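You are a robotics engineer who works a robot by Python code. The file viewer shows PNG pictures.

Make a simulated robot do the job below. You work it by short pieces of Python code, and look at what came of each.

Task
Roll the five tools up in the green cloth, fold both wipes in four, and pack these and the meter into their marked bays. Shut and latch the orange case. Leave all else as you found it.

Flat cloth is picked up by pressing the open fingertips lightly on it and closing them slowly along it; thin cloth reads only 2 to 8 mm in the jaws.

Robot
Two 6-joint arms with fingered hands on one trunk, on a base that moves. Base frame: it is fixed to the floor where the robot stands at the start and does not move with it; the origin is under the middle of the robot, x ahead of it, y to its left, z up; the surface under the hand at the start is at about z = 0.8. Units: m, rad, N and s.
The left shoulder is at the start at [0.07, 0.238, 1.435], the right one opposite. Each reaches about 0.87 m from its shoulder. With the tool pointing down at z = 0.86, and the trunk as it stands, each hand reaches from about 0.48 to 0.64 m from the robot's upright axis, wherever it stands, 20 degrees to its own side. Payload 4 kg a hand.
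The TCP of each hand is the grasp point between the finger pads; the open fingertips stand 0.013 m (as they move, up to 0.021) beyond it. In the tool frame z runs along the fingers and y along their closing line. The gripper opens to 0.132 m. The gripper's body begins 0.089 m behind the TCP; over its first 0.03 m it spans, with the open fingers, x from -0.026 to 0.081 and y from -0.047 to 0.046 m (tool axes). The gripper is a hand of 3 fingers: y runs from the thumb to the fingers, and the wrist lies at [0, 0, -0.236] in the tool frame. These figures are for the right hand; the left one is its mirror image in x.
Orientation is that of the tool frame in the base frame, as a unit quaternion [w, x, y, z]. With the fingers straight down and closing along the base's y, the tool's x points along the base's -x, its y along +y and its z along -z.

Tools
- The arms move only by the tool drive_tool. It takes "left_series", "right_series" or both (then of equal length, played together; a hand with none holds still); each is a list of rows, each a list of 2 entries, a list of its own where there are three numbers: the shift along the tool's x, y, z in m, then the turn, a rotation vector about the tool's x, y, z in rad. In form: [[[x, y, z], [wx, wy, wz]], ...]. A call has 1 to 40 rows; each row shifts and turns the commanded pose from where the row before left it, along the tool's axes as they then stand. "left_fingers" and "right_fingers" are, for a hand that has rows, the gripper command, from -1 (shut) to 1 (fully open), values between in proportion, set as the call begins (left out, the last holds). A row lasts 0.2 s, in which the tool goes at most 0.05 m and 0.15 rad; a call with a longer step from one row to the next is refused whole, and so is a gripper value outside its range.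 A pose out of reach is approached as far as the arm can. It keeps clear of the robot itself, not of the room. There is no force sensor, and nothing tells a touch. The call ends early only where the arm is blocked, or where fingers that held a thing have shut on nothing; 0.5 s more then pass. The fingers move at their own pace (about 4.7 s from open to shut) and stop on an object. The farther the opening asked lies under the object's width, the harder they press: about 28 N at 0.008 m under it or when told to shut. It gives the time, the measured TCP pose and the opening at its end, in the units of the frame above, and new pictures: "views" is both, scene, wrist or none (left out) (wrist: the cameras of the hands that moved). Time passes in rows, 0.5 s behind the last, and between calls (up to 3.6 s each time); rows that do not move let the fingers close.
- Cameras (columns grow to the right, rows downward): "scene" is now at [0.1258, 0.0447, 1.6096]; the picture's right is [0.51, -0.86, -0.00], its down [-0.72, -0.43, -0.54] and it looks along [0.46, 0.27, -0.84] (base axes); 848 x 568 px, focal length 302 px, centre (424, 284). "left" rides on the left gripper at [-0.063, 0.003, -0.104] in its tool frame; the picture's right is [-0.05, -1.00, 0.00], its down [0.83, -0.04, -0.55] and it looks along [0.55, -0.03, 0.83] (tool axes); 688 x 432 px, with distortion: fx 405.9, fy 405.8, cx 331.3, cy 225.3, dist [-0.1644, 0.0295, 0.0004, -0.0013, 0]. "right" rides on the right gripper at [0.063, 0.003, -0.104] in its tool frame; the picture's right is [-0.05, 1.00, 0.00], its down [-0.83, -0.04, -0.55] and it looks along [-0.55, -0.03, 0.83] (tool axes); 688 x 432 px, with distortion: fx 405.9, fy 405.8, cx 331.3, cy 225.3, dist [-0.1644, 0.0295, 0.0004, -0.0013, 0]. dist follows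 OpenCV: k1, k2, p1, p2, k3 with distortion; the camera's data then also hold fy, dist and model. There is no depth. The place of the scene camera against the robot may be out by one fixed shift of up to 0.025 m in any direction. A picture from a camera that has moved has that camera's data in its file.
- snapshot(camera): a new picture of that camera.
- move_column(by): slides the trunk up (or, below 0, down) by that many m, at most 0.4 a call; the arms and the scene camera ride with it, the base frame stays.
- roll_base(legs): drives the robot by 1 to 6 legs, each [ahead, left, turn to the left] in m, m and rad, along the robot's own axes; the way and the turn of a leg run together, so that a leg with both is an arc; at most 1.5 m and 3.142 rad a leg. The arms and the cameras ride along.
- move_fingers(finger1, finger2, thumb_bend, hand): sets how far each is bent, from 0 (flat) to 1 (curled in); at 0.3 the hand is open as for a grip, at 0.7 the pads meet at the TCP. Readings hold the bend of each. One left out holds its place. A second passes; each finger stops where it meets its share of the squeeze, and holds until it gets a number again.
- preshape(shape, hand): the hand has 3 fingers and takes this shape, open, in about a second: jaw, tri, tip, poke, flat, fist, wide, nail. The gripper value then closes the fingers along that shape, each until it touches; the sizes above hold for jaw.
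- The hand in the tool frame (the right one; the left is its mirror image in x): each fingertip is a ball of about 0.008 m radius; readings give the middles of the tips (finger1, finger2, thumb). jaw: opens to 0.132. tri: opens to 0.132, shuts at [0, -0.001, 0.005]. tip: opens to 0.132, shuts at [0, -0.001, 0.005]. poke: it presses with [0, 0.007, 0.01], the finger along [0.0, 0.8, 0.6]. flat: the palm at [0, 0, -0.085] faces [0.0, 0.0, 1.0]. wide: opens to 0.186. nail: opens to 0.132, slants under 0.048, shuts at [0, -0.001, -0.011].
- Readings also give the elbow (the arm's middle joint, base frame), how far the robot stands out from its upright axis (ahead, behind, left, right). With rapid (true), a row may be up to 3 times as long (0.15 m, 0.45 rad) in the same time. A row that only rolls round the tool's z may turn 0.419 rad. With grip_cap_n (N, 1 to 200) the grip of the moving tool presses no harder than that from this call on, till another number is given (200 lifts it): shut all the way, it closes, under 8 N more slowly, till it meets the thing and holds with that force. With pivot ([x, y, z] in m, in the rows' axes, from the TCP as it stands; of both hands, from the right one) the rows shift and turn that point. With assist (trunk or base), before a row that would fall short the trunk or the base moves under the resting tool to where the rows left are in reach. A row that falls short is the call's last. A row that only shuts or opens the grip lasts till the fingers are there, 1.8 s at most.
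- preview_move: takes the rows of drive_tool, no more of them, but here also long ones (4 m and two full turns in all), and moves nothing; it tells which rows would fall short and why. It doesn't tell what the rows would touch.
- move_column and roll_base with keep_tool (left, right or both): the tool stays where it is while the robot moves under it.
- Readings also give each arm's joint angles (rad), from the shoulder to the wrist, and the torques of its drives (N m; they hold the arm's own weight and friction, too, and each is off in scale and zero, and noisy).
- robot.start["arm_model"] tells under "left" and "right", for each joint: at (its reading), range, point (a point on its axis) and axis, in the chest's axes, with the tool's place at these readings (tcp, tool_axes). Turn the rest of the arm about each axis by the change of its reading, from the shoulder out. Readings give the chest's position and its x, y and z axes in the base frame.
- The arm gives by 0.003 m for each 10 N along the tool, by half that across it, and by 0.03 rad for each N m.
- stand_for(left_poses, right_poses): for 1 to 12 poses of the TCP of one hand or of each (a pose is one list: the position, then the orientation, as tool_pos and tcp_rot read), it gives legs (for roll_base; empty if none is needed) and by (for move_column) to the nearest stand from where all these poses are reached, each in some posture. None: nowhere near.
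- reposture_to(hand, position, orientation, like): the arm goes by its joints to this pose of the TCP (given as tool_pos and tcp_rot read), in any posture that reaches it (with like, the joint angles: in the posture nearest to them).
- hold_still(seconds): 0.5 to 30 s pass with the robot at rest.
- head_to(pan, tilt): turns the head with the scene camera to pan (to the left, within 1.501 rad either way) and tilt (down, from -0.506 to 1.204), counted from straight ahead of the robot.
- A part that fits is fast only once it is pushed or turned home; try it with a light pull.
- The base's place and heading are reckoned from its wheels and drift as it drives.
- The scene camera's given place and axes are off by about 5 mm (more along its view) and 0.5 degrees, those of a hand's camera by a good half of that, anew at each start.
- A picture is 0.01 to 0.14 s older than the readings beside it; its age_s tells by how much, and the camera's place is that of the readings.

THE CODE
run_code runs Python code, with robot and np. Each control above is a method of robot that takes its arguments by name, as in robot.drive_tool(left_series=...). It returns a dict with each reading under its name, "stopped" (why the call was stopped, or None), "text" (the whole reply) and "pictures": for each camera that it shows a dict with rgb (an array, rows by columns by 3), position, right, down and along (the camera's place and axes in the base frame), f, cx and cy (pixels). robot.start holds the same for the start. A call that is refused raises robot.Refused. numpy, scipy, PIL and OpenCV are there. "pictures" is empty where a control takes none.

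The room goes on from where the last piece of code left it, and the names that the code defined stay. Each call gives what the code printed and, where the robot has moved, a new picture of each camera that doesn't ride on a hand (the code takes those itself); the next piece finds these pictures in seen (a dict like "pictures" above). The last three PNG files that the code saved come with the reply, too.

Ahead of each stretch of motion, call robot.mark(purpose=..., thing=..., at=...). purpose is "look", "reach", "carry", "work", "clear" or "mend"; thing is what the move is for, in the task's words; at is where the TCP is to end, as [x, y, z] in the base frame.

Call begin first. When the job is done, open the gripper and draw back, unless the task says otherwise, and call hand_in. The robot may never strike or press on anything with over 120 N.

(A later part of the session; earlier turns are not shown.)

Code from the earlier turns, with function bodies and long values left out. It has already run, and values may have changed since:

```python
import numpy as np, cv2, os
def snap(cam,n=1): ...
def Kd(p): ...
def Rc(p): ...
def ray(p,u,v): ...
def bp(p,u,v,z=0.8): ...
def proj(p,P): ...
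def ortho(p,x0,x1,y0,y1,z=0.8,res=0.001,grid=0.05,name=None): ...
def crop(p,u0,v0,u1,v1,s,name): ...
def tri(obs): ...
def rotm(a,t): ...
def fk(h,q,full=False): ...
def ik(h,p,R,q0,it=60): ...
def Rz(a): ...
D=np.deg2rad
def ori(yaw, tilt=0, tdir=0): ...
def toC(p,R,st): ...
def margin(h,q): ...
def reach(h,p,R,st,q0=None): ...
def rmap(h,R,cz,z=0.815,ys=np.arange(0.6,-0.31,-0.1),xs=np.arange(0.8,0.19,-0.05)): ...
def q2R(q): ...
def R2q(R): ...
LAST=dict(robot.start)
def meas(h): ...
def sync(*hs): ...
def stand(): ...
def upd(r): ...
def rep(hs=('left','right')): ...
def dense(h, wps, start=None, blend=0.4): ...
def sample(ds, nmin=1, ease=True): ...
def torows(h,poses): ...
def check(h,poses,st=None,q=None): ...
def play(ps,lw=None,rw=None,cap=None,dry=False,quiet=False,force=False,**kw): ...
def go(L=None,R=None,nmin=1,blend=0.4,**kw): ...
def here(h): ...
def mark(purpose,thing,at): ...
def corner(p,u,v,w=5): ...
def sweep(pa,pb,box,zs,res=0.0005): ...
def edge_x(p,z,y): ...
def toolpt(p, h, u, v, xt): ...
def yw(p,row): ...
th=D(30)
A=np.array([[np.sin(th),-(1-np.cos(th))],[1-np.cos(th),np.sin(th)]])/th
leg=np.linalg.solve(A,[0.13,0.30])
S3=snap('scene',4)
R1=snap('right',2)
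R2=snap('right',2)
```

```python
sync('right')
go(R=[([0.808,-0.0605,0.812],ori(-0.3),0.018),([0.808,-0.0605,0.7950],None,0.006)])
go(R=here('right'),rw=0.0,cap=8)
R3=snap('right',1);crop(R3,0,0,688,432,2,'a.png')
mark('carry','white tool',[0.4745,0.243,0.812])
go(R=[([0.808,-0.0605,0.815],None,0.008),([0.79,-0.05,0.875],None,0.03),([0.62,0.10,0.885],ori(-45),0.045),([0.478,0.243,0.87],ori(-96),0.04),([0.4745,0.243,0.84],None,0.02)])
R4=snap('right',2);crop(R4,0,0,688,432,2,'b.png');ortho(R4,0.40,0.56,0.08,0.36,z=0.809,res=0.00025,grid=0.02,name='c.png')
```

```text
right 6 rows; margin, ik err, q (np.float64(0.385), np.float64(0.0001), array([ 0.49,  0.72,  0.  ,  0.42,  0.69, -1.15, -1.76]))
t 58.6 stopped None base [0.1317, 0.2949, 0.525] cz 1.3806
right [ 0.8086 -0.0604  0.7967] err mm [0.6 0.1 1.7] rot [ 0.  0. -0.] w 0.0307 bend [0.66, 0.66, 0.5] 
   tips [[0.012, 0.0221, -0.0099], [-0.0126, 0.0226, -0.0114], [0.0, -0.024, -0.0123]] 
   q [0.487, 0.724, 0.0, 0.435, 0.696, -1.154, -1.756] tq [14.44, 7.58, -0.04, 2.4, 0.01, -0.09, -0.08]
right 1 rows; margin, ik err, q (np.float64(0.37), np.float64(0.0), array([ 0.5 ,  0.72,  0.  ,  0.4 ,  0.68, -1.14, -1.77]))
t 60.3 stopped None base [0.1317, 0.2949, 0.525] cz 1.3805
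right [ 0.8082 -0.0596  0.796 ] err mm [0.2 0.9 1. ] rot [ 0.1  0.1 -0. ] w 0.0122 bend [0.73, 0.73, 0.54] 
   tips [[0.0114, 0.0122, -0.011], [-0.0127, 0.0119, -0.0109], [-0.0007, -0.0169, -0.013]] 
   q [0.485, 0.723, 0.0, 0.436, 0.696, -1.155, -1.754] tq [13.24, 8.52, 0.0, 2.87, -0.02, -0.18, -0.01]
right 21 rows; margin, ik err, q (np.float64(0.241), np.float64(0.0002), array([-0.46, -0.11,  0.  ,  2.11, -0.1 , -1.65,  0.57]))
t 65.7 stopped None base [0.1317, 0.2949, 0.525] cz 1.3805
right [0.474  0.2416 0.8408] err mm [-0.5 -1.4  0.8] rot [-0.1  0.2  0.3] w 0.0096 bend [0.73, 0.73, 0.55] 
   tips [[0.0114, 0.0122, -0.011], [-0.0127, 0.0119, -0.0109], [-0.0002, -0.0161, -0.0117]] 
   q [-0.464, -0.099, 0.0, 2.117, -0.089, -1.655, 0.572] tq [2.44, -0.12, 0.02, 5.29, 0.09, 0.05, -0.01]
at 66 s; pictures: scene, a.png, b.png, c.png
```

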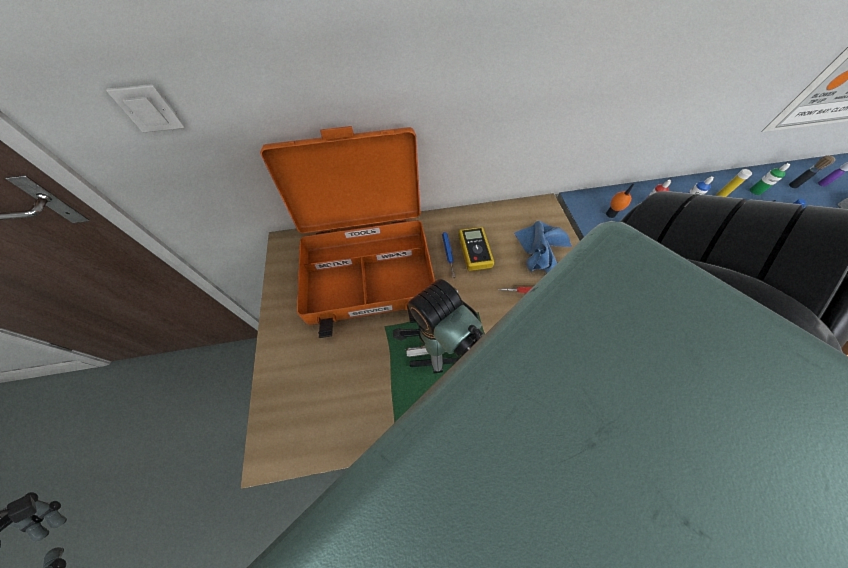

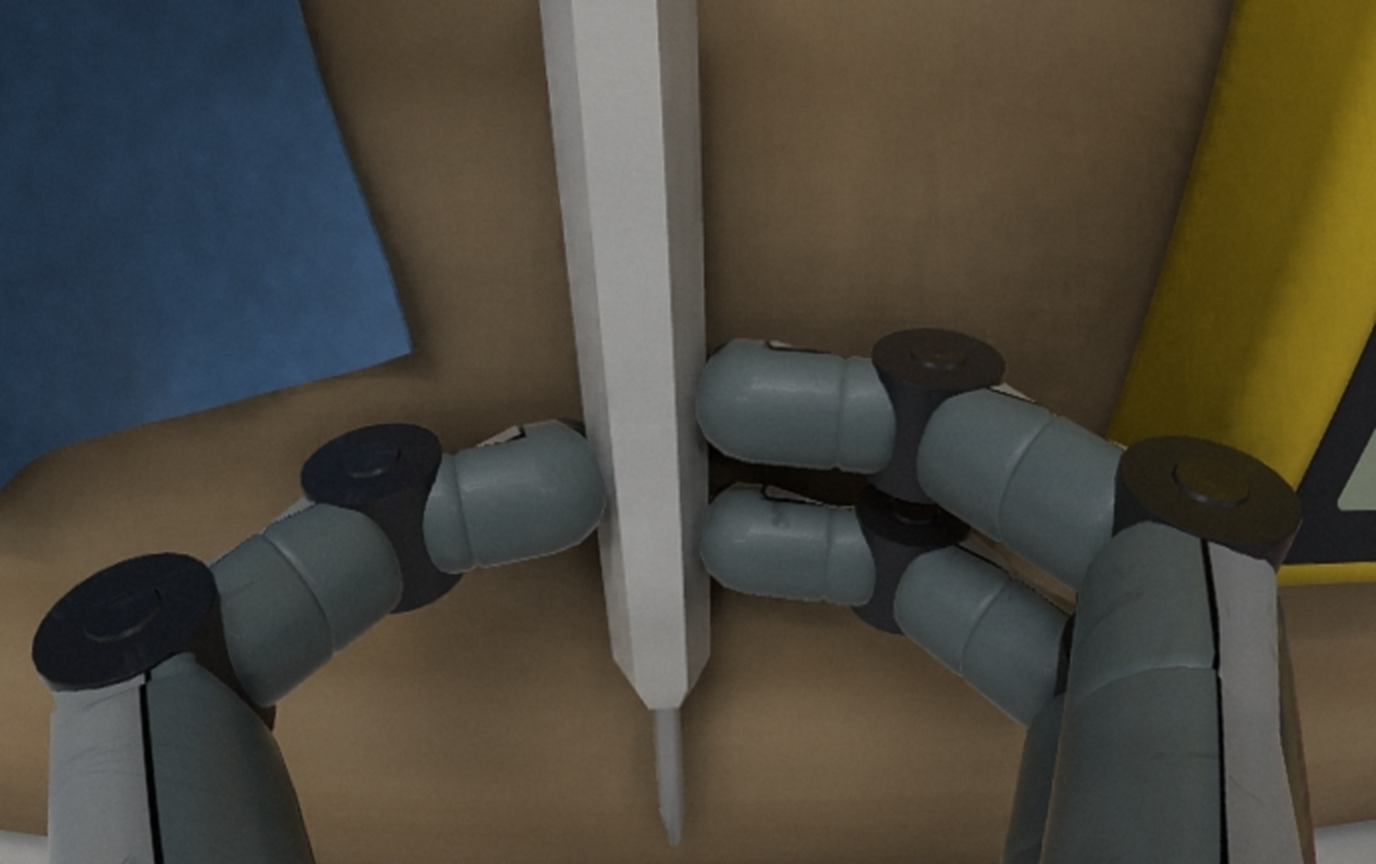

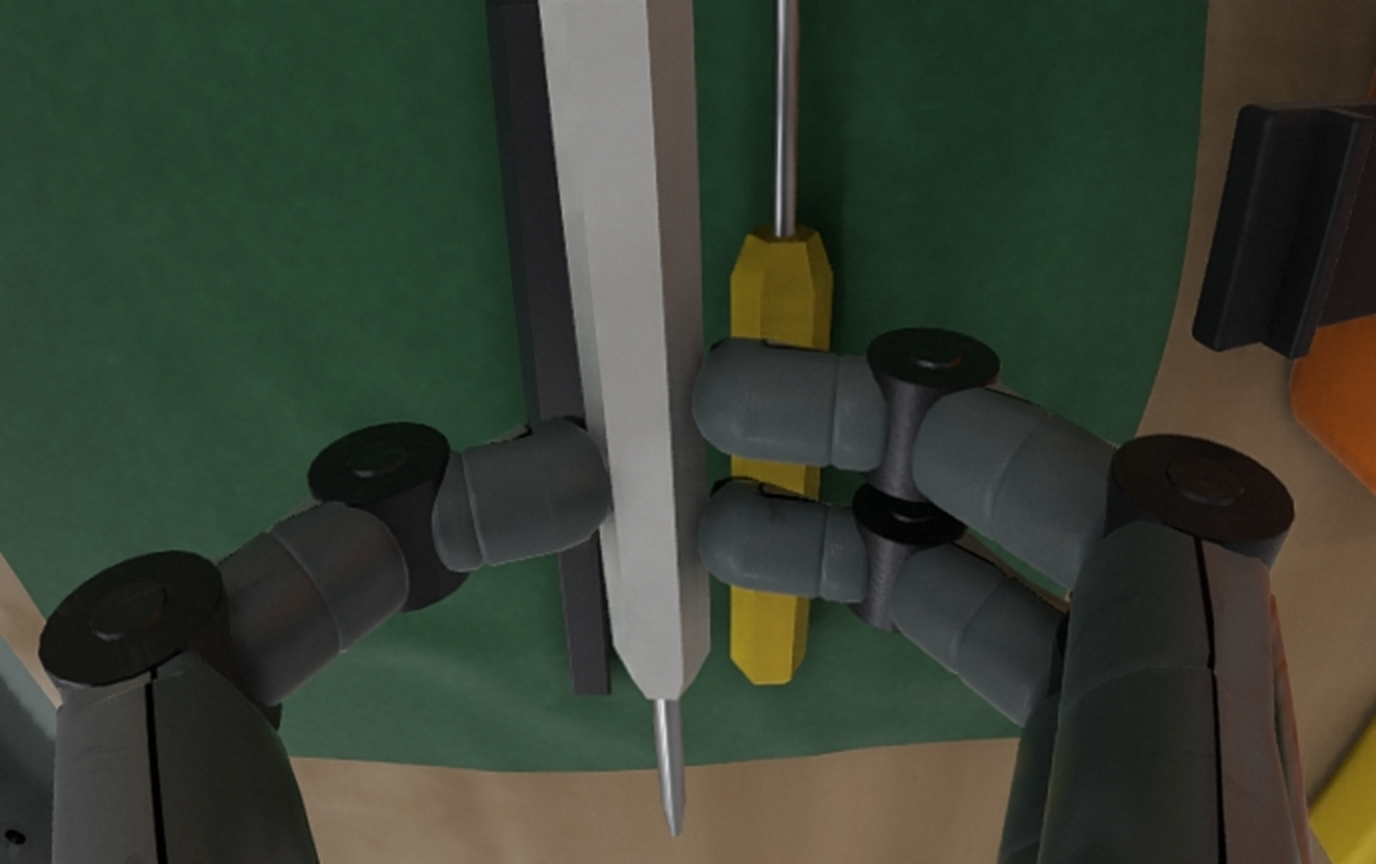

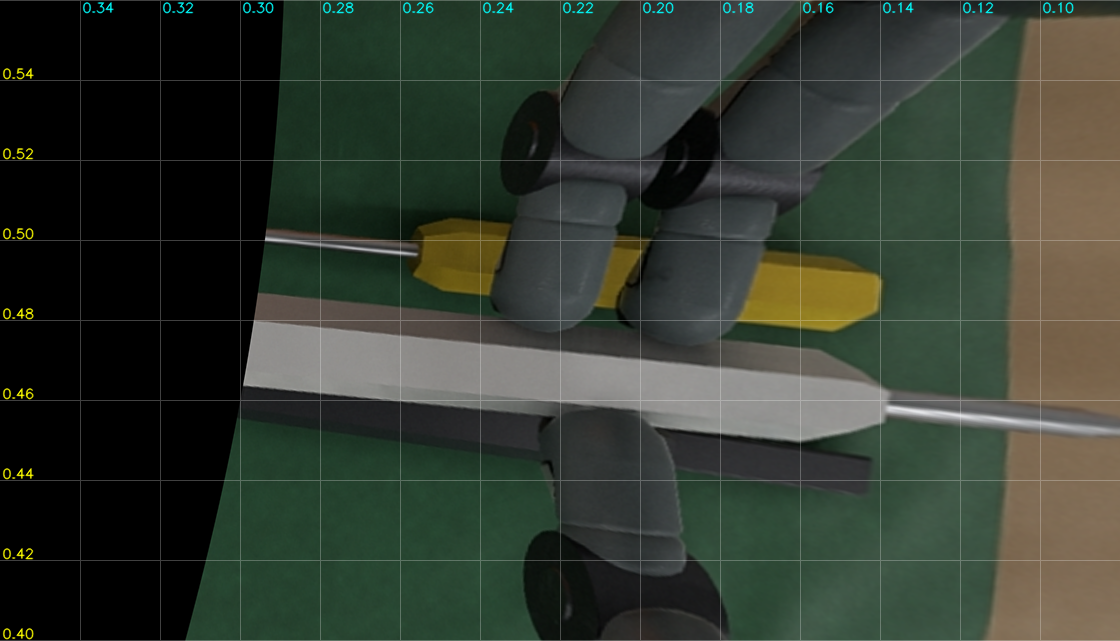

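```python
sync('right')
go(R=[([0.4775,0.245,0.8145],ori(-96.3),0.01)])
mark('clear','white tool',[0.48,0.24,0.86])
go(R=here('right'),rw=0.030,quiet=True)
R5=snap('right',1);crop(R5,0,0,688,432,2,'a.png');ortho(R5,0.40,0.56,0.08,0.36,z=0.809,res=0.00025,grid=0.02,name='c.png')
mark('reach','red tool',[0.584,-0.075,0.797])
go(R=[([0.4785,0.243,0.85],None,0.02),([0.56,0.0,0.875],ori(-102),0.045),([0.584,-0.073,0.845],ori(-104),0.03)])
R6=snap('right',2);ortho(R6,0.52,0.76,-0.24,0.04,z=0.807,res=0.00025,grid=0.02,name='b.png')
```

```text
right 4 rows; margin, ik err, q (np.float64(0.301), np.float64(0.0001), array([-0.44, -0.1 ,  0.  ,  2.02, -0.09, -1.57,  0.59]))
t 66.9 stopped None base [0.1317, 0.2949, 0.525] cz 1.3805
right [0.4777 0.2457 0.8142] err mm [ 0.2  0.7 -0.3] rot [-0.  -0.2 -0.3] w 0.0096 bend [0.73, 0.73, 0.55] 
   tips [[0.0114, 0.0122, -0.011], [-0.0127, 0.0119, -0.0109], [-0.0002, -0.0161, -0.0117]] 
   q [-0.449, -0.098, 0.0, 2.023, -0.087, -1.569, 0.599] tq [1.27, -0.89, 0.01, 5.46, 0.05, 0.08, -0.08]
right 12 rows; margin, ik err, q (np.float64(0.0), np.float64(0.1707), array([-1.15,  1.9 ,  0.  ,  1.77,  1.48, -0.15,  1.17]))
Traceback (most recent call last):
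  File "code30", line 8, in <module>
    go(R=[([0.4785,0.243,0.85],None,0.02),([0.56,0.0,0.875],ori(-102),0.045),([0.584,-0.073,0.845],ori(-104),0.03)])
    ~~^^^^^^^^^^^^^^^^^^^^^^^^^^^^^^^^^^^^^^^^^^^^^^^^^^^^^^^^^^^^^^^^^^^^^^^^^^^^^^^^^^^^^^^^^^^^^^^^^^^^^^^^^^^^^^
  File "code7", line 81, in go
    return play(sample(ds,nmin),**kw)
  File "code7", line 70, in play
    if not ok and not force: raise RuntimeError('not reachable')
                             ^^^^^^^^^^^^^^^^^^^^^^^^^^^^^^^^^^^
RuntimeError: not reachable
at 68 s; pictures: scene, a.png, c.png
```

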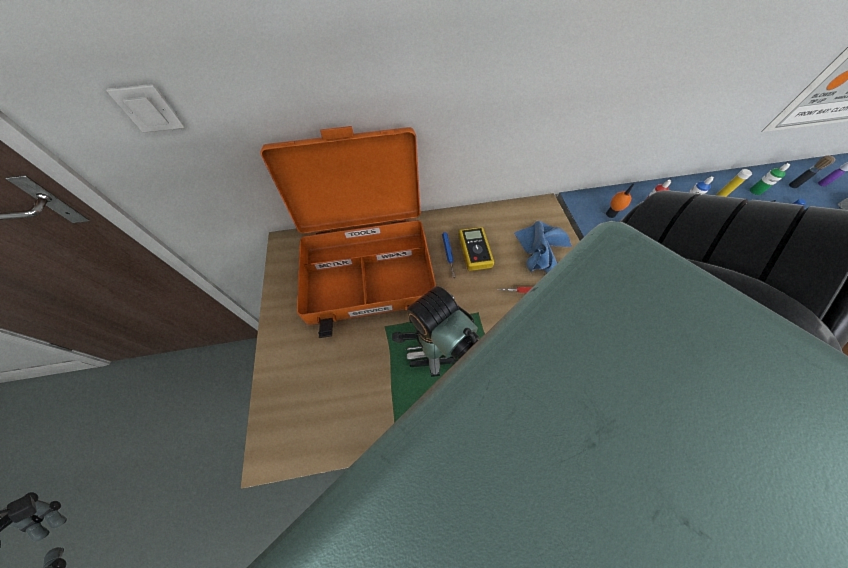

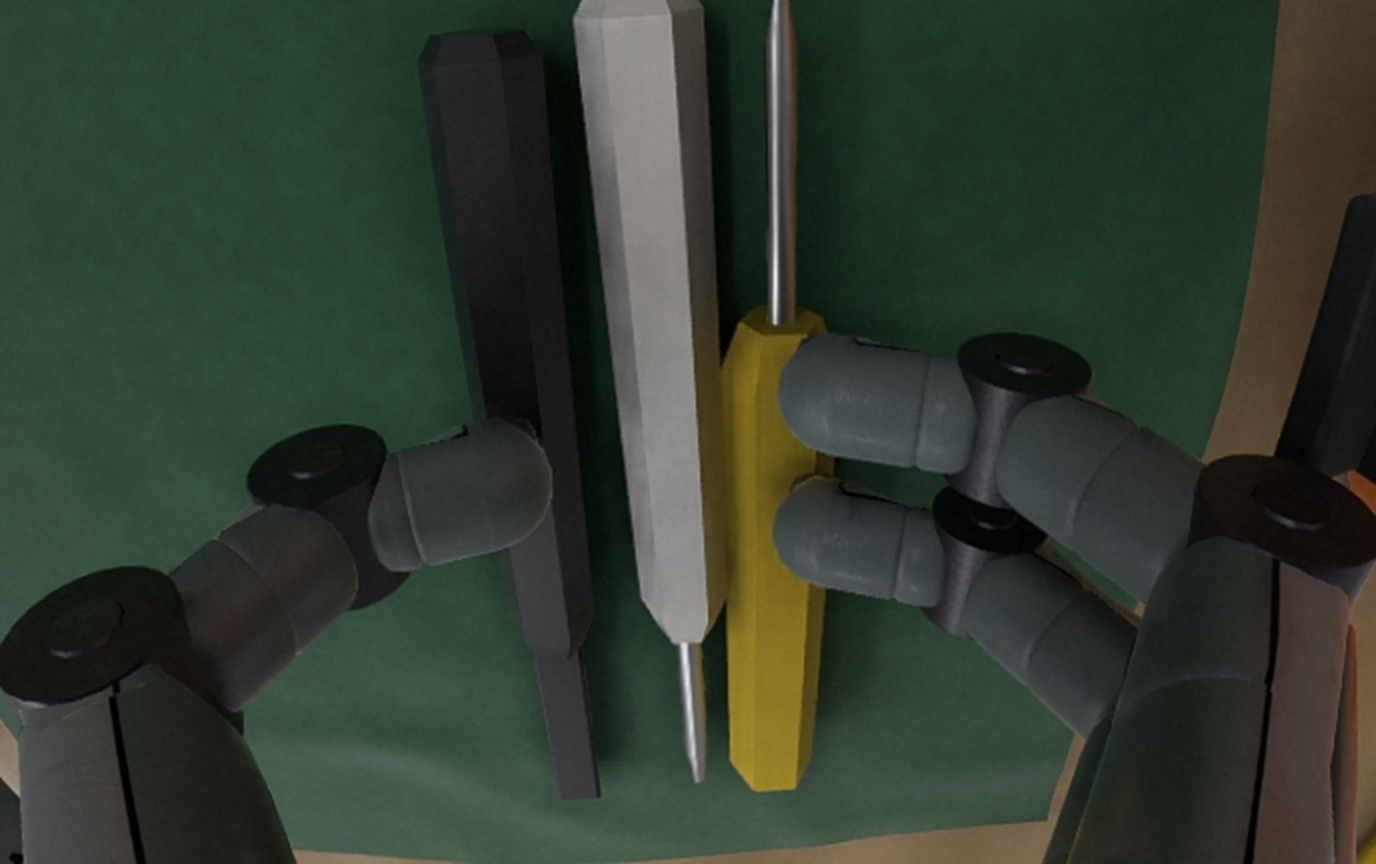

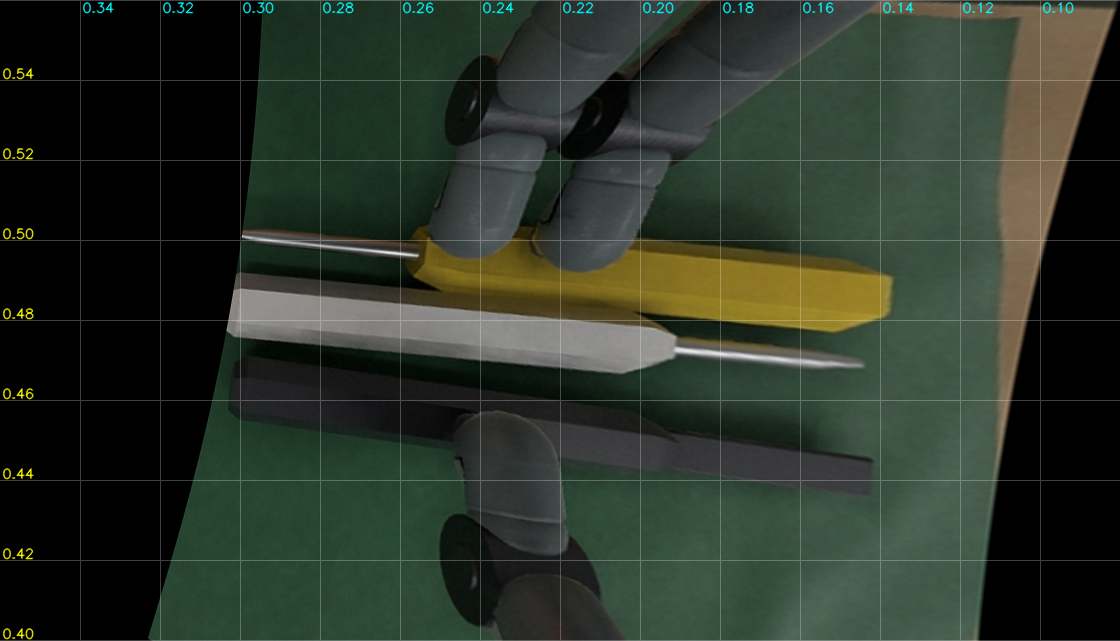

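```python
def trace(h,wps,st=None,q=None,start=None,show=True):
    ps=sample({h:dense(h,wps,start=start)})[h]; st=st or stand(); q=np.array(LAST[h+'_joint angles']) if q is None else q
    for p,R in ps:
        q,e=reach(h,p,R,st,q)
        if show: print(p.round(3),q.round(2),round(e,3))
    return q
trace('right',[([0.4785,0.243,0.845],None,0.02),([0.60,0.10,0.845],ori(-100),0.045),([0.62,0.0,0.845],ori(-102),0.045),([0.586,-0.07,0.83],ori(-104),0.03),([0.586,-0.07,0.797],ori(-104),0.03)])
st=list(stand());st[3]+=0.03
trace('right',[([0.4785,0.243,0.845],None,0.02),([0.58,0.10,0.845],ori(-100),0.045),([0.586,-0.07,0.83],ori(-104),0.03),([0.586,-0.07,0.797],ori(-104),0.03)],st=tuple(st))
```

```text
[0.478 0.244 0.824] [-0.45 -0.1   0.    2.05 -0.09 -1.6   0.59] 0.0
[0.48  0.241 0.842] [-0.45 -0.08  0.    2.11 -0.08 -1.66  0.59] 0.0
[0.507 0.209 0.845] [-0.42  0.14  0.    2.1   0.12 -1.67  0.72] 0.0
[0.535 0.177 0.845] [-0.41  0.35  0.    2.06  0.32 -1.63  0.83] 0.0
[0.562 0.145 0.845] [-0.41  0.53  0.    2.01  0.49 -1.55  0.9 ] 0.0
[0.588 0.111 0.845] [-0.41  0.7   0.    1.94  0.63 -1.45  0.93] 0.0
[0.605 0.072 0.845] [-0.47  0.87  0.    1.88  0.78 -1.32  0.95] 0.0
[0.614 0.031 0.845] [-0.56  1.04  0.    1.82  0.92 -1.15  0.96] 0.0
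[ 0.614 -0.007  0.843] [-0.7   1.19  0.    1.77  1.05 -0.96  0.97] 0.0
[ 0.604 -0.033  0.838] [-0.84  1.32  0.    1.75  1.14 -0.79  1.  ] 0.0
[ 0.592 -0.058  0.833] [-1.03  1.48  0.    1.73  1.23 -0.57  1.06] 0.0
[ 0.586 -0.07   0.811] [-0.88  1.24  0.    1.65  1.15 -0.73  0.89] 0.0
[ 0.586 -0.07   0.797] [-0.79  1.13  0.    1.61  1.1  -0.8   0.82] 0.0
[0.478 0.244 0.824] [-0.44 -0.08  0.    1.95 -0.08 -1.51  0.6 ] 0.0
[0.481 0.239 0.843] [-0.44 -0.06  0.    2.01 -0.06 -1.57  0.61] 0.0
[0.507 0.203 0.845] [-0.43  0.14  0.    2.01  0.13 -1.57  0.71] 0.0
[0.532 0.167 0.845] [-0.43  0.34  0.    1.98  0.31 -1.53  0.8 ] 0.0
[0.556 0.13  0.845] [-0.44  0.52  0.    1.93  0.47 -1.45  0.86] 0.0
[0.572 0.092 0.843] [-0.48  0.68  0.    1.88  0.61 -1.34  0.9 ] 0.0
[0.579 0.063 0.841] [-0.52  0.79  0.    1.84  0.7  -1.25  0.91] 0.0
[0.582 0.034 0.839] [-0.58  0.89  0.    1.8   0.79 -1.14  0.92] 0.0
[0.583 0.004 0.837] [-0.65  0.98  0.    1.76  0.88 -1.04  0.92] 0.0
[ 0.584 -0.025  0.834] [-0.72  1.06  0.    1.71  0.96 -0.93  0.9 ] 0.0
[ 0.585 -0.054  0.831] [-0.78  1.12  0.    1.65  1.06 -0.83  0.86] 0.0
[ 0.586 -0.07   0.812] [-0.72  1.04  0.    1.55  1.05 -0.85  0.75] 0.0
[ 0.586 -0.07   0.797] [-0.66  0.96  0.    1.5   1.01 -0.88  0.69] 0.0
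at 68 s; pictures: none, as the robot has not moved
```

```python
mark('reach','red tool',[0.584,-0.068,0.797])
go(R=[([0.4785,0.243,0.84],None,0.02),([0.585,0.09,0.84],ori(-100),0.045),([0.596,-0.02,0.832],ori(-103),0.04),([0.586,-0.066,0.826],ori(-104),0.03)])
R6=snap('right',2);ortho(R6,0.52,0.76,-0.24,0.04,z=0.807,res=0.00025,grid=0.02,name='b.png');crop(R6,0,0,688,432,2,'a.png')
```

```text
right 11 rows; margin, ik err, q (np.float64(0.134), np.float64(0.0001), array([-1.02,  1.42,  0.  ,  1.71,  1.21, -0.59,  1.02]))
t 71.5 stopped None base [0.1317, 0.2949, 0.525] cz 1.3805
right [ 0.5852 -0.0654  0.8259] err mm [-0.8  0.6 -0.1] rot [0.1 0.1 0.1] w 0.0288 bend [0.66, 0.66, 0.49] 
   tips [[0.011, 0.0228, -0.0105], [-0.0123, 0.0232, -0.011], [0.0003, -0.0244, -0.0124]] 
   q [-1.063, 1.468, 0.0, 1.717, 1.223, -0.539, 1.051] tq [4.71, 4.67, -0.42, 0.58, 0.13, 0.05, -0.11]
at 72 s; pictures: scene, b.png, a.png
```

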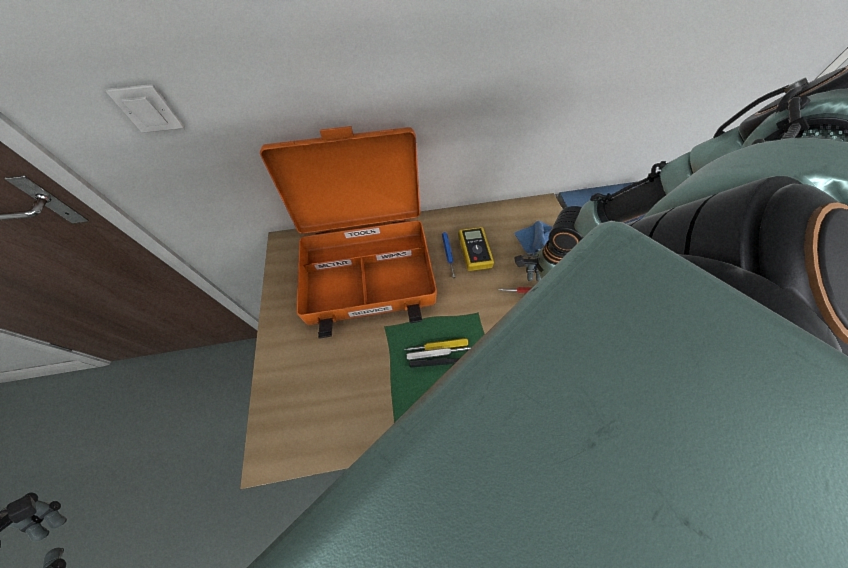

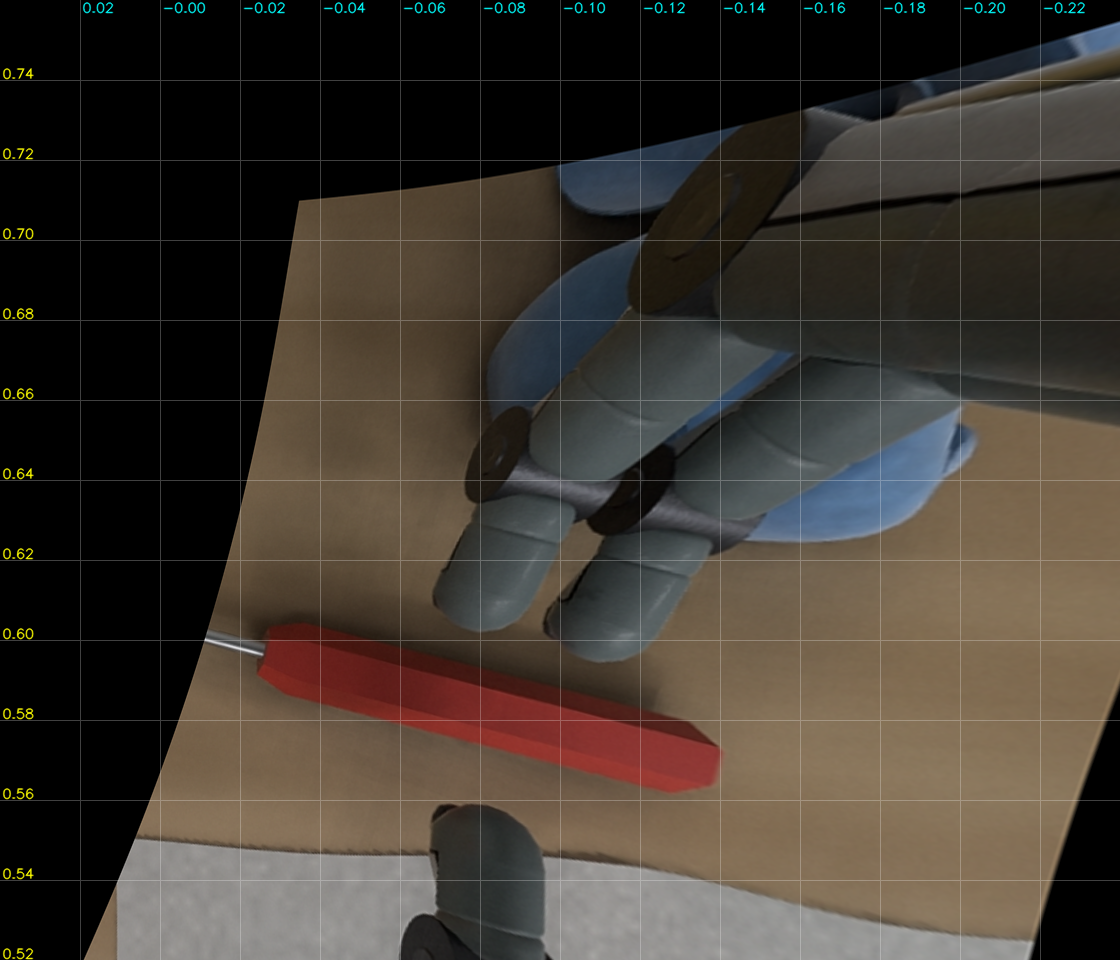

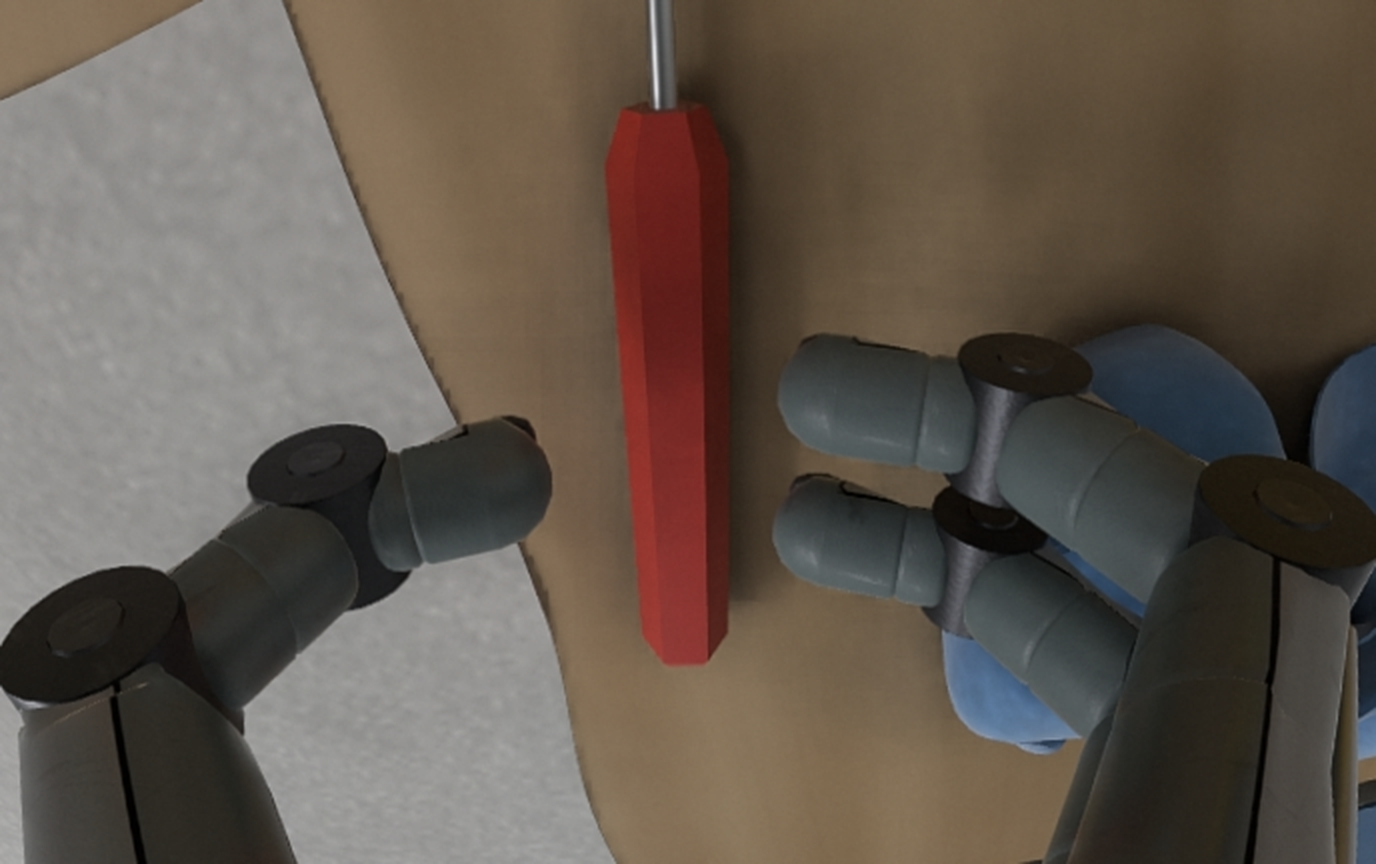

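```python
sync('right')
go(R=[([0.5865,-0.072,0.808],ori(-104.9),0.015),([0.5865,-0.072,0.7948],None,0.006)])
go(R=here('right'),rw=0.0,cap=8)
mark('carry','red tool',[0.486,0.21,0.815])
go(R=[([0.587,-0.071,0.815],None,0.008),([0.592,-0.02,0.826],ori(-103),0.03),([0.56,0.08,0.842],ori(-99),0.04),([0.487,0.20,0.845],ori(-96),0.035),([0.486,0.21,0.826],None,0.015)])
R7=snap('right',2);crop(R7,0,0,688,432,2,'b.png');ortho(R7,0.40,0.56,0.08,0.36,z=0.812,res=0.00025,grid=0.02,name='c.png')
```

```text
right 5 rows; margin, ik err, q (np.float64(0.2), np.float64(0.0002), array([-0.78,  1.12,  0.  ,  1.6 ,  1.09, -0.8 ,  0.82]))
t 72.8 stopped None base [0.1317, 0.2949, 0.525] cz 1.3807
right [ 0.5865 -0.0718  0.7967] err mm [0.  0.2 1.9] rot [-0.  -0.2 -0.1] w 0.0294 bend [0.66, 0.66, 0.49] 
   tips [[0.011, 0.0228, -0.0105], [-0.0123, 0.0232, -0.011], [0.0003, -0.0244, -0.0124]] 
   q [-0.798, 1.136, 0.0, 1.606, 1.1, -0.785, 0.833] tq [-0.03, 5.62, -0.17, 0.11, 0.03, -0.19, -0.11]
right 1 rows; margin, ik err, q (np.float64(0.376), np.float64(0.0), array([-0.78,  1.12,  0.  ,  1.59,  1.09, -0.81,  0.81]))
t 74.6 stopped None base [0.1317, 0.2949, 0.525] cz 1.3805
right [ 0.5866 -0.072   0.7961] err mm [0.1 0.  1.3] rot [-0.  -0.2 -0.1] w 0.0134 bend [0.73, 0.73, 0.53] 
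   tips [[0.0121, 0.012, -0.0126], [-0.0125, 0.0114, -0.012], [-0.0001, -0.0178, -0.0134]] 
   q [-0.798, 1.134, 0.0, 1.606, 1.1, -0.785, 0.833] tq [-0.06, 6.12, 0.06, 0.44, 0.04, -0.08, -0.01]
right 14 rows; margin, ik err, q (np.float64(0.27), np.float64(0.0002), array([-0.48,  0.07,  0.  ,  2.08,  0.06, -1.6 ,  0.66]))
t 78.4 stopped None base [0.1317, 0.2949, 0.525] cz 1.3805
right [0.487  0.2106 0.8247] err mm [ 1.   0.6 -1.3] rot [ 0.2 -0.  -0.3] w 0.0115 bend [0.73, 0.73, 0.53] 
   tips [[0.0121, 0.0117, -0.011], [-0.012, 0.0121, -0.011], [0.0012, -0.019, -0.0121]] 
   q [-0.48, 0.077, 0.0, 2.077, 0.07, -1.593, 0.675] tq [2.07, 0.97, -0.11, 5.2, 0.13, 0.09, 0.06]
at 78 s; pictures: scene, b.png, c.png
```

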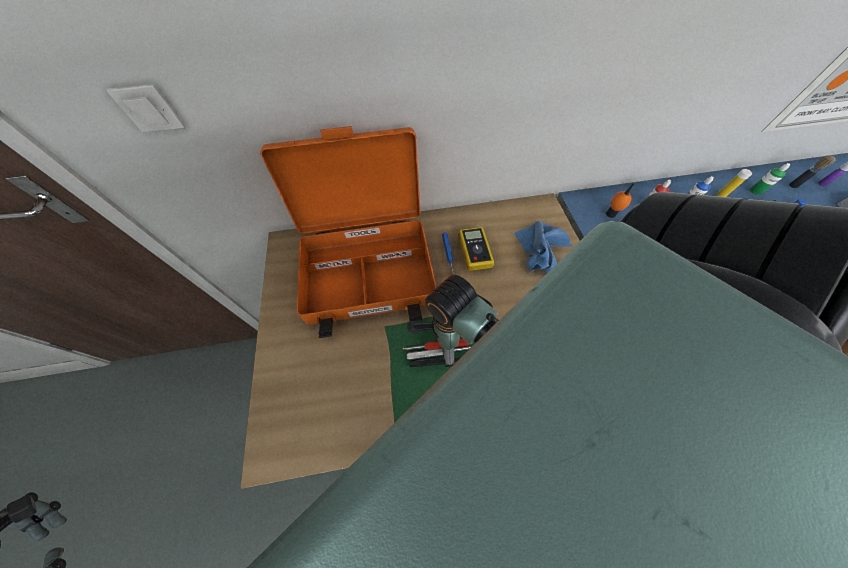

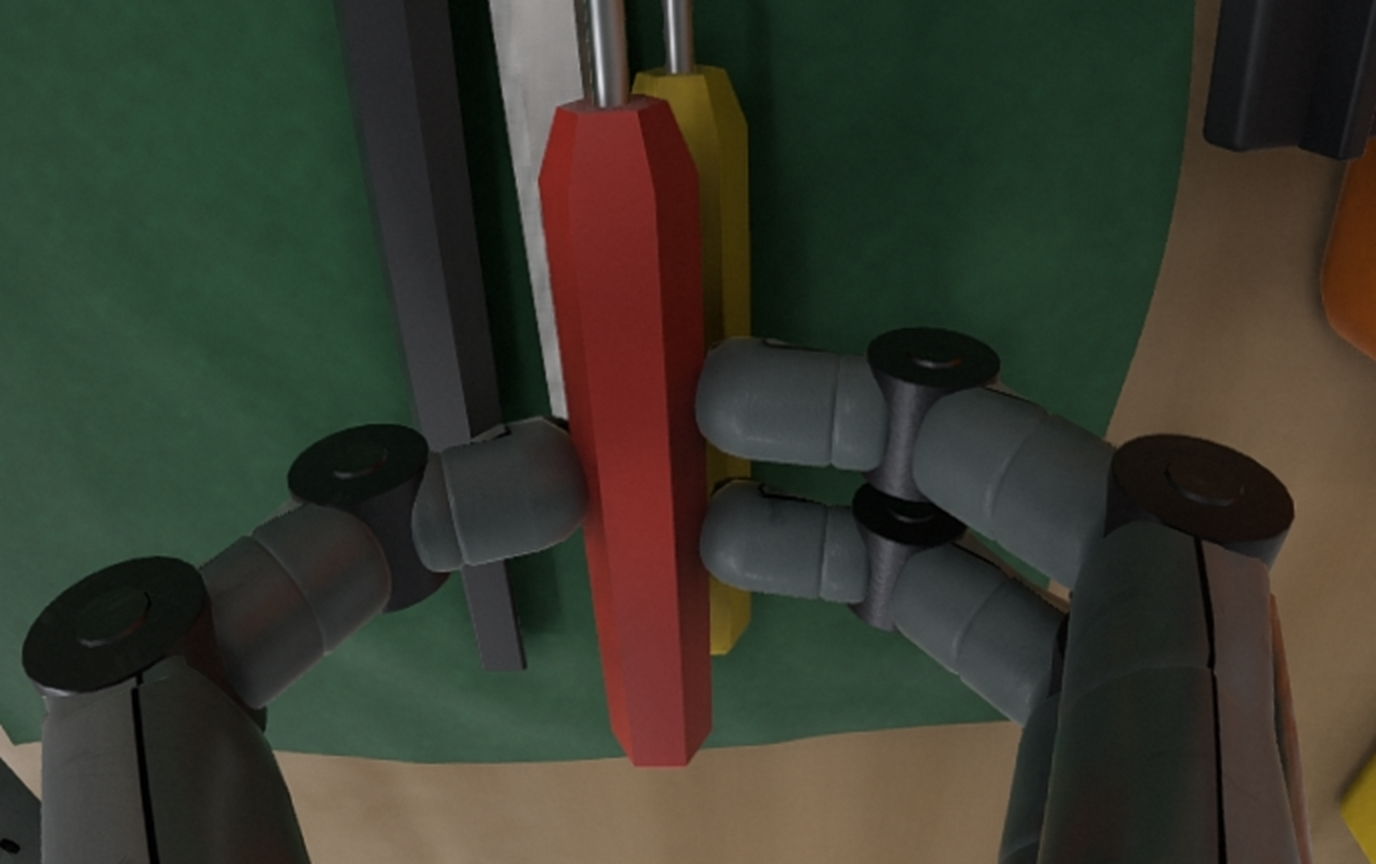

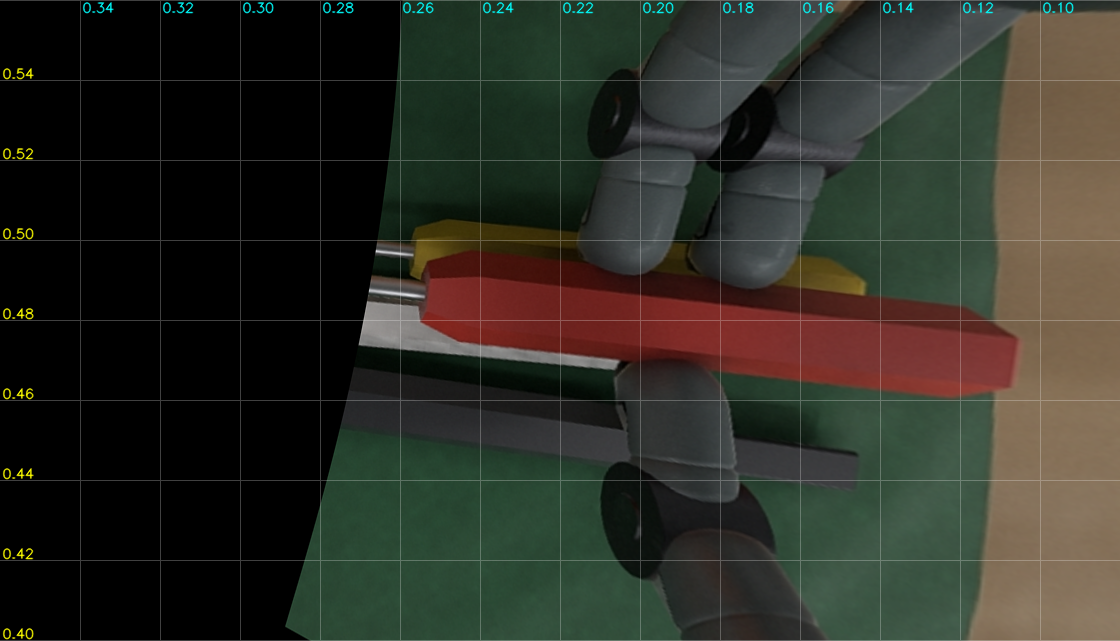

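```python
go(R=[([0.4865,0.211,0.8158],ori(-95.5),0.005)])
mark('clear','red tool',[0.49,0.2,0.87])
go(R=here('right'),rw=0.030,quiet=True)
R8=snap('right',1);crop(R8,0,0,688,432,2,'a.png')
mark('reach','blue tool',[0.775,0.125,0.813])
go(R=[([0.4865,0.211,0.86],None,0.02),([0.56,0.13,0.91],ori(-125),0.04)],quiet=True)
upd(robot.preshape(shape='jaw',hand='right'));sync('right')
go(R=[([0.70,0.12,0.915],ori(-165),0.02),([0.775,0.1245,0.90],ori(-185),0.015),([0.775,0.1245,0.865],None,0.012)],rw=0.027)
R9=snap('right',2);crop(R9,0,0,688,432,2,'b.png');ortho(R9,0.64,0.86,0.0,0.24,z=0.807,res=0.00025,grid=0.02,name='c.png')
```

```text
right 4 rows; margin, ik err, q (np.float64(0.412), np.float64(0.0), array([-0.47,  0.07,  0.  ,  2.04,  0.06, -1.57,  0.65]))
t 79.5 stopped None base [0.1317, 0.2949, 0.525] cz 1.3805
right [0.4881 0.2105 0.8144] err mm [ 1.6 -0.5 -1.4] rot [-0.2 -0.5 -0.4] w 0.0115 bend [0.73, 0.73, 0.53] 
   tips [[0.0121, 0.0117, -0.011], [-0.012, 0.0121, -0.011], [0.0012, -0.019, -0.0121]] 
   q [-0.478, 0.068, 0.0, 2.044, 0.056, -1.557, 0.66] tq [1.67, 0.2, 0.06, 5.53, 0.05, 0.12, -0.04]
right 16 rows; margin, ik err, q (np.float64(0.331), np.float64(0.0001), array([ 0.24,  0.56,  0.  ,  1.3 ,  0.55, -1.58,  2.04]))
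t 89.0 stopped None base [0.1317, 0.2949, 0.525] cz 1.3805
right [0.7746 0.1248 0.8655] err mm [-0.4  0.3  0.5] rot [ 0.2 -0.   0.1] w 0.0259 bend [0.62, 0.62, 0.62] 
   tips [[0.0117, 0.0203, 0.0049], [-0.0121, 0.0203, 0.0053], [-0.0001, -0.0226, 0.004]] 
   q [0.223, 0.576, 0.0, 1.318, 0.564, -1.578, 2.046] tq [14.68, 6.76, 0.21, 4.84, 0.13, -0.05, 0.06]
at 89 s; pictures: scene, a.png, b.png, c.png
```

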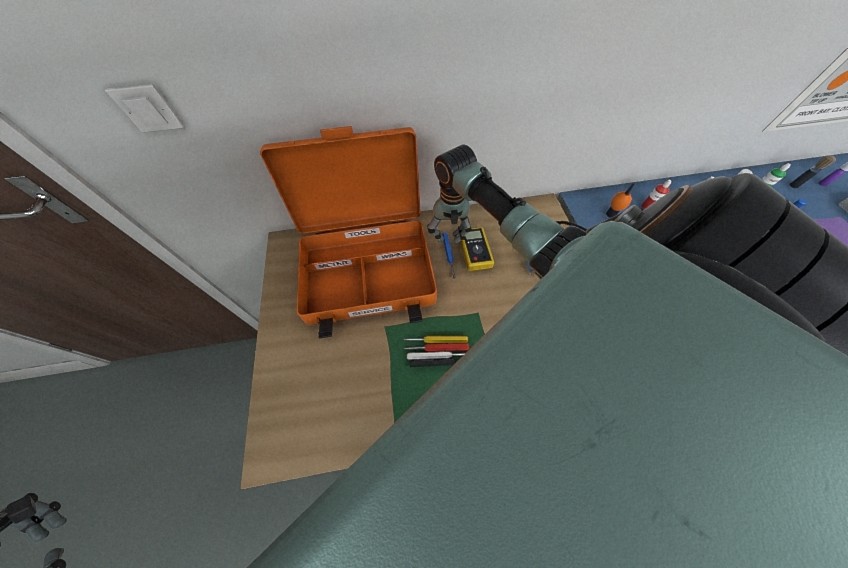

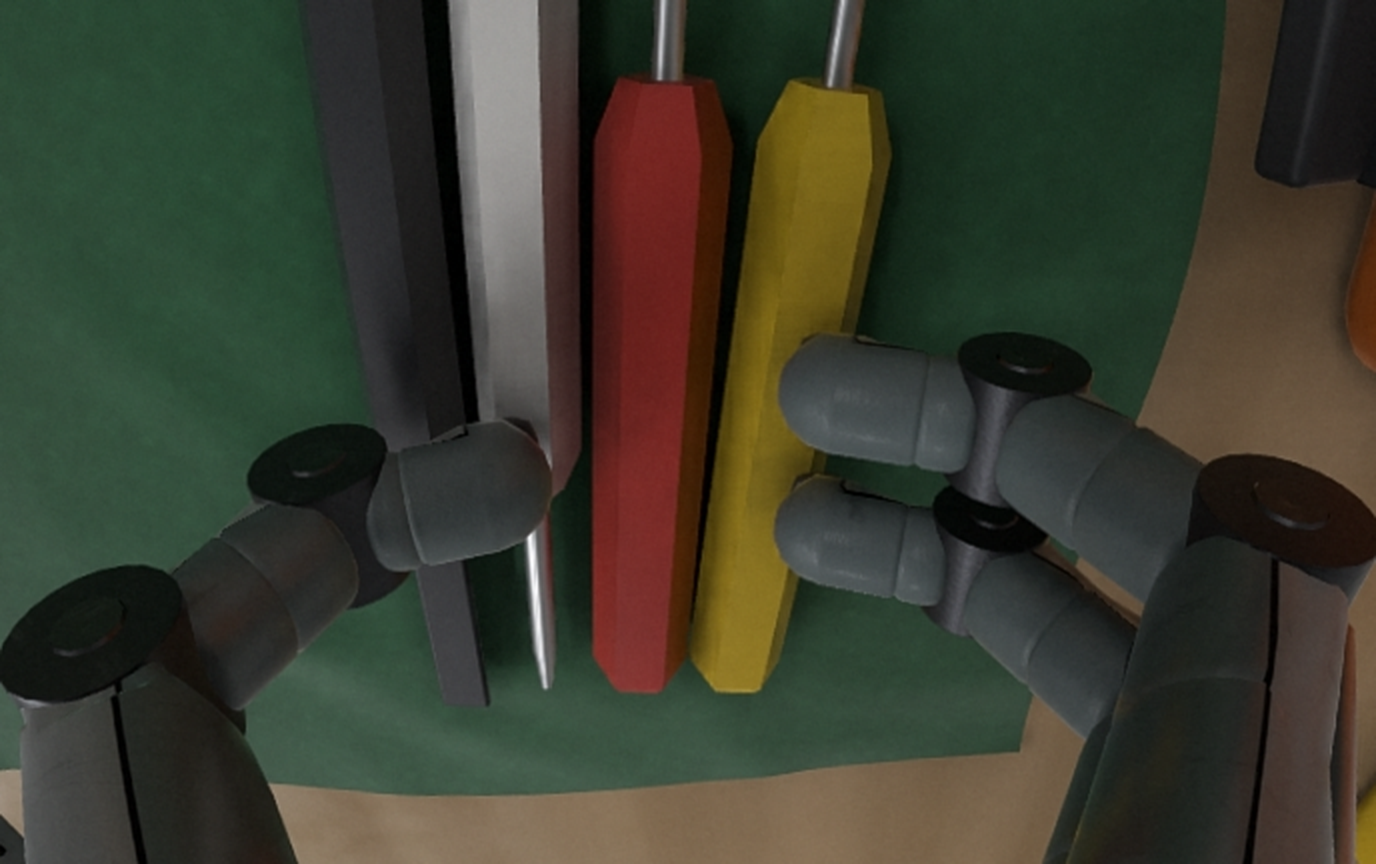

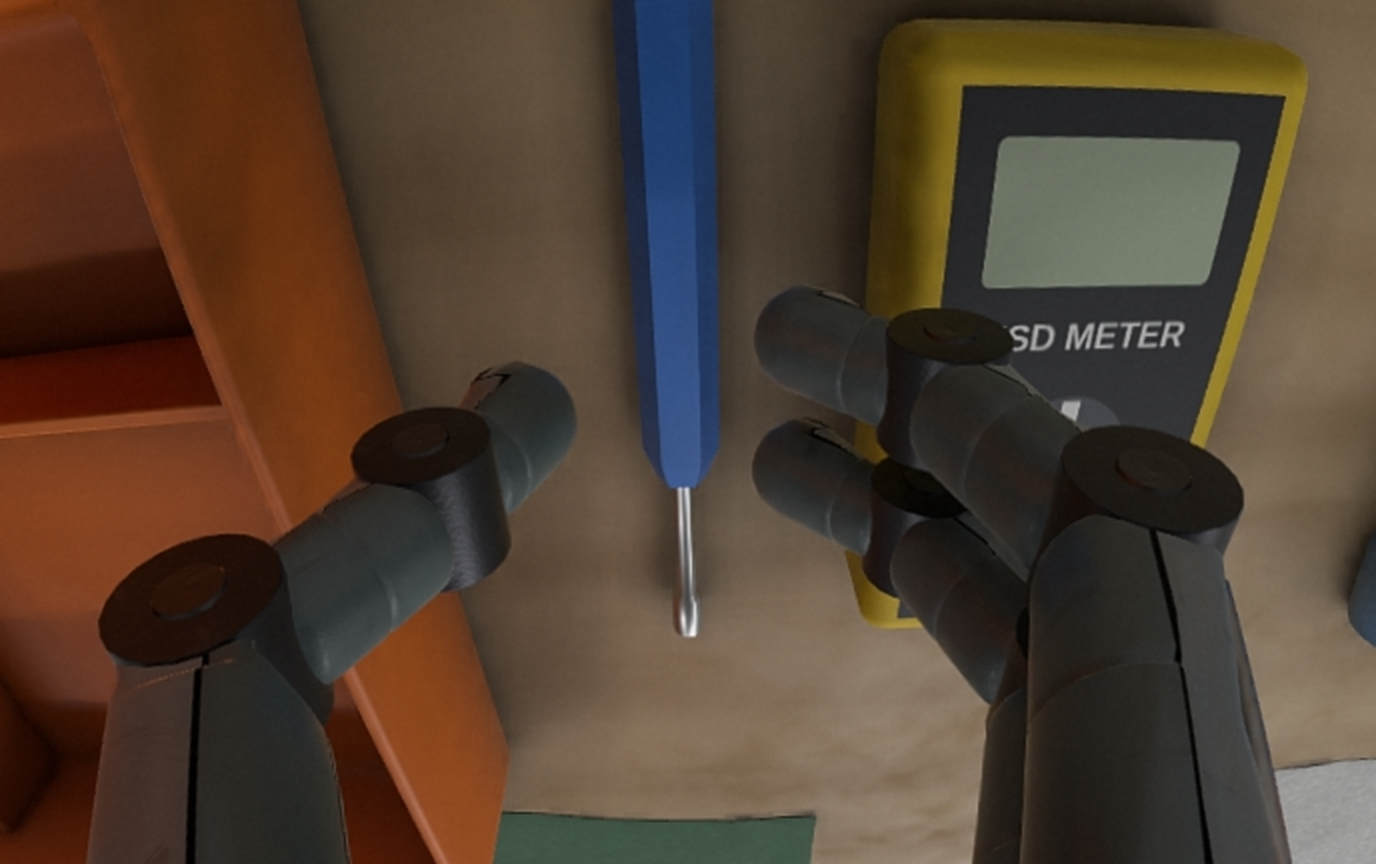

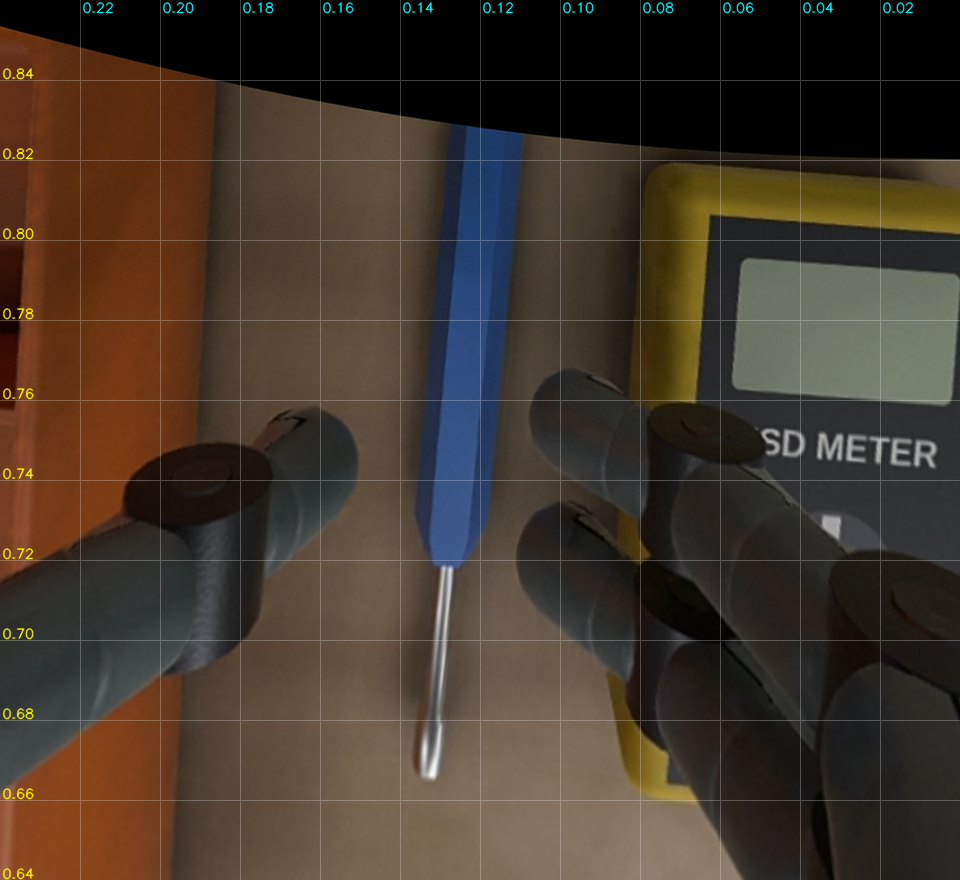

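```python
sync('right')
go(R=[([0.772,0.1245,0.83],ori(-185),0.018),([0.772,0.1245,0.8108],None,0.006)])
go(R=here('right'),rw=0.0,cap=8)
R10=snap('right',1);crop(R10,0,0,688,432,2,'a.png')
ortho(R8,0.42,0.58,0.08,0.30,z=0.809,res=0.00025,grid=0.02,name='c.png')
```

```text
right 7 rows; margin, ik err, q (np.float64(0.448), np.float64(0.0001), array([ 0.25,  0.5 ,  0.  ,  1.13,  0.49, -1.44,  1.98]))
t 90.8 stopped None base [0.1317, 0.2949, 0.525] cz 1.3806
right [0.7722 0.1251 0.8141] err mm [0.2 0.6 3.3] rot [-0.3  0.1  0.1] w 0.0262 bend [0.62, 0.62, 0.62] 
   tips [[0.0122, 0.022, 0.0047], [-0.0122, 0.0215, 0.006], [0.0002, -0.0219, 0.0036]] 
   q [0.253, 0.503, 0.0, 1.141, 0.487, -1.447, 1.977] tq [12.45, 5.1, -0.01, 3.48, 0.02, 0.07, 0.01]
right 1 rows; margin, ik err, q (np.float64(0.573), np.float64(0.0001), array([ 0.26,  0.5 ,  0.  ,  1.12,  0.48, -1.43,  1.97]))
t 92.1 stopped None base [0.1317, 0.2949, 0.525] cz 1.3805
right [0.7726 0.1252 0.8136] err mm [0.6 0.7 2.8] rot [-0.2  0.   0.1] w 0.015 bend [0.67, 0.67, 0.65] 
   tips [[0.0114, 0.0132, 0.0048], [-0.0122, 0.0137, 0.0052], [-0.0004, -0.0166, 0.0044]] 
   q [0.253, 0.503, 0.0, 1.141, 0.487, -1.447, 1.977] tq [12.63, 5.1, 0.05, 3.14, -0.05, -0.03, 0.01]
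at 92 s; pictures: scene, a.png, c.png
```

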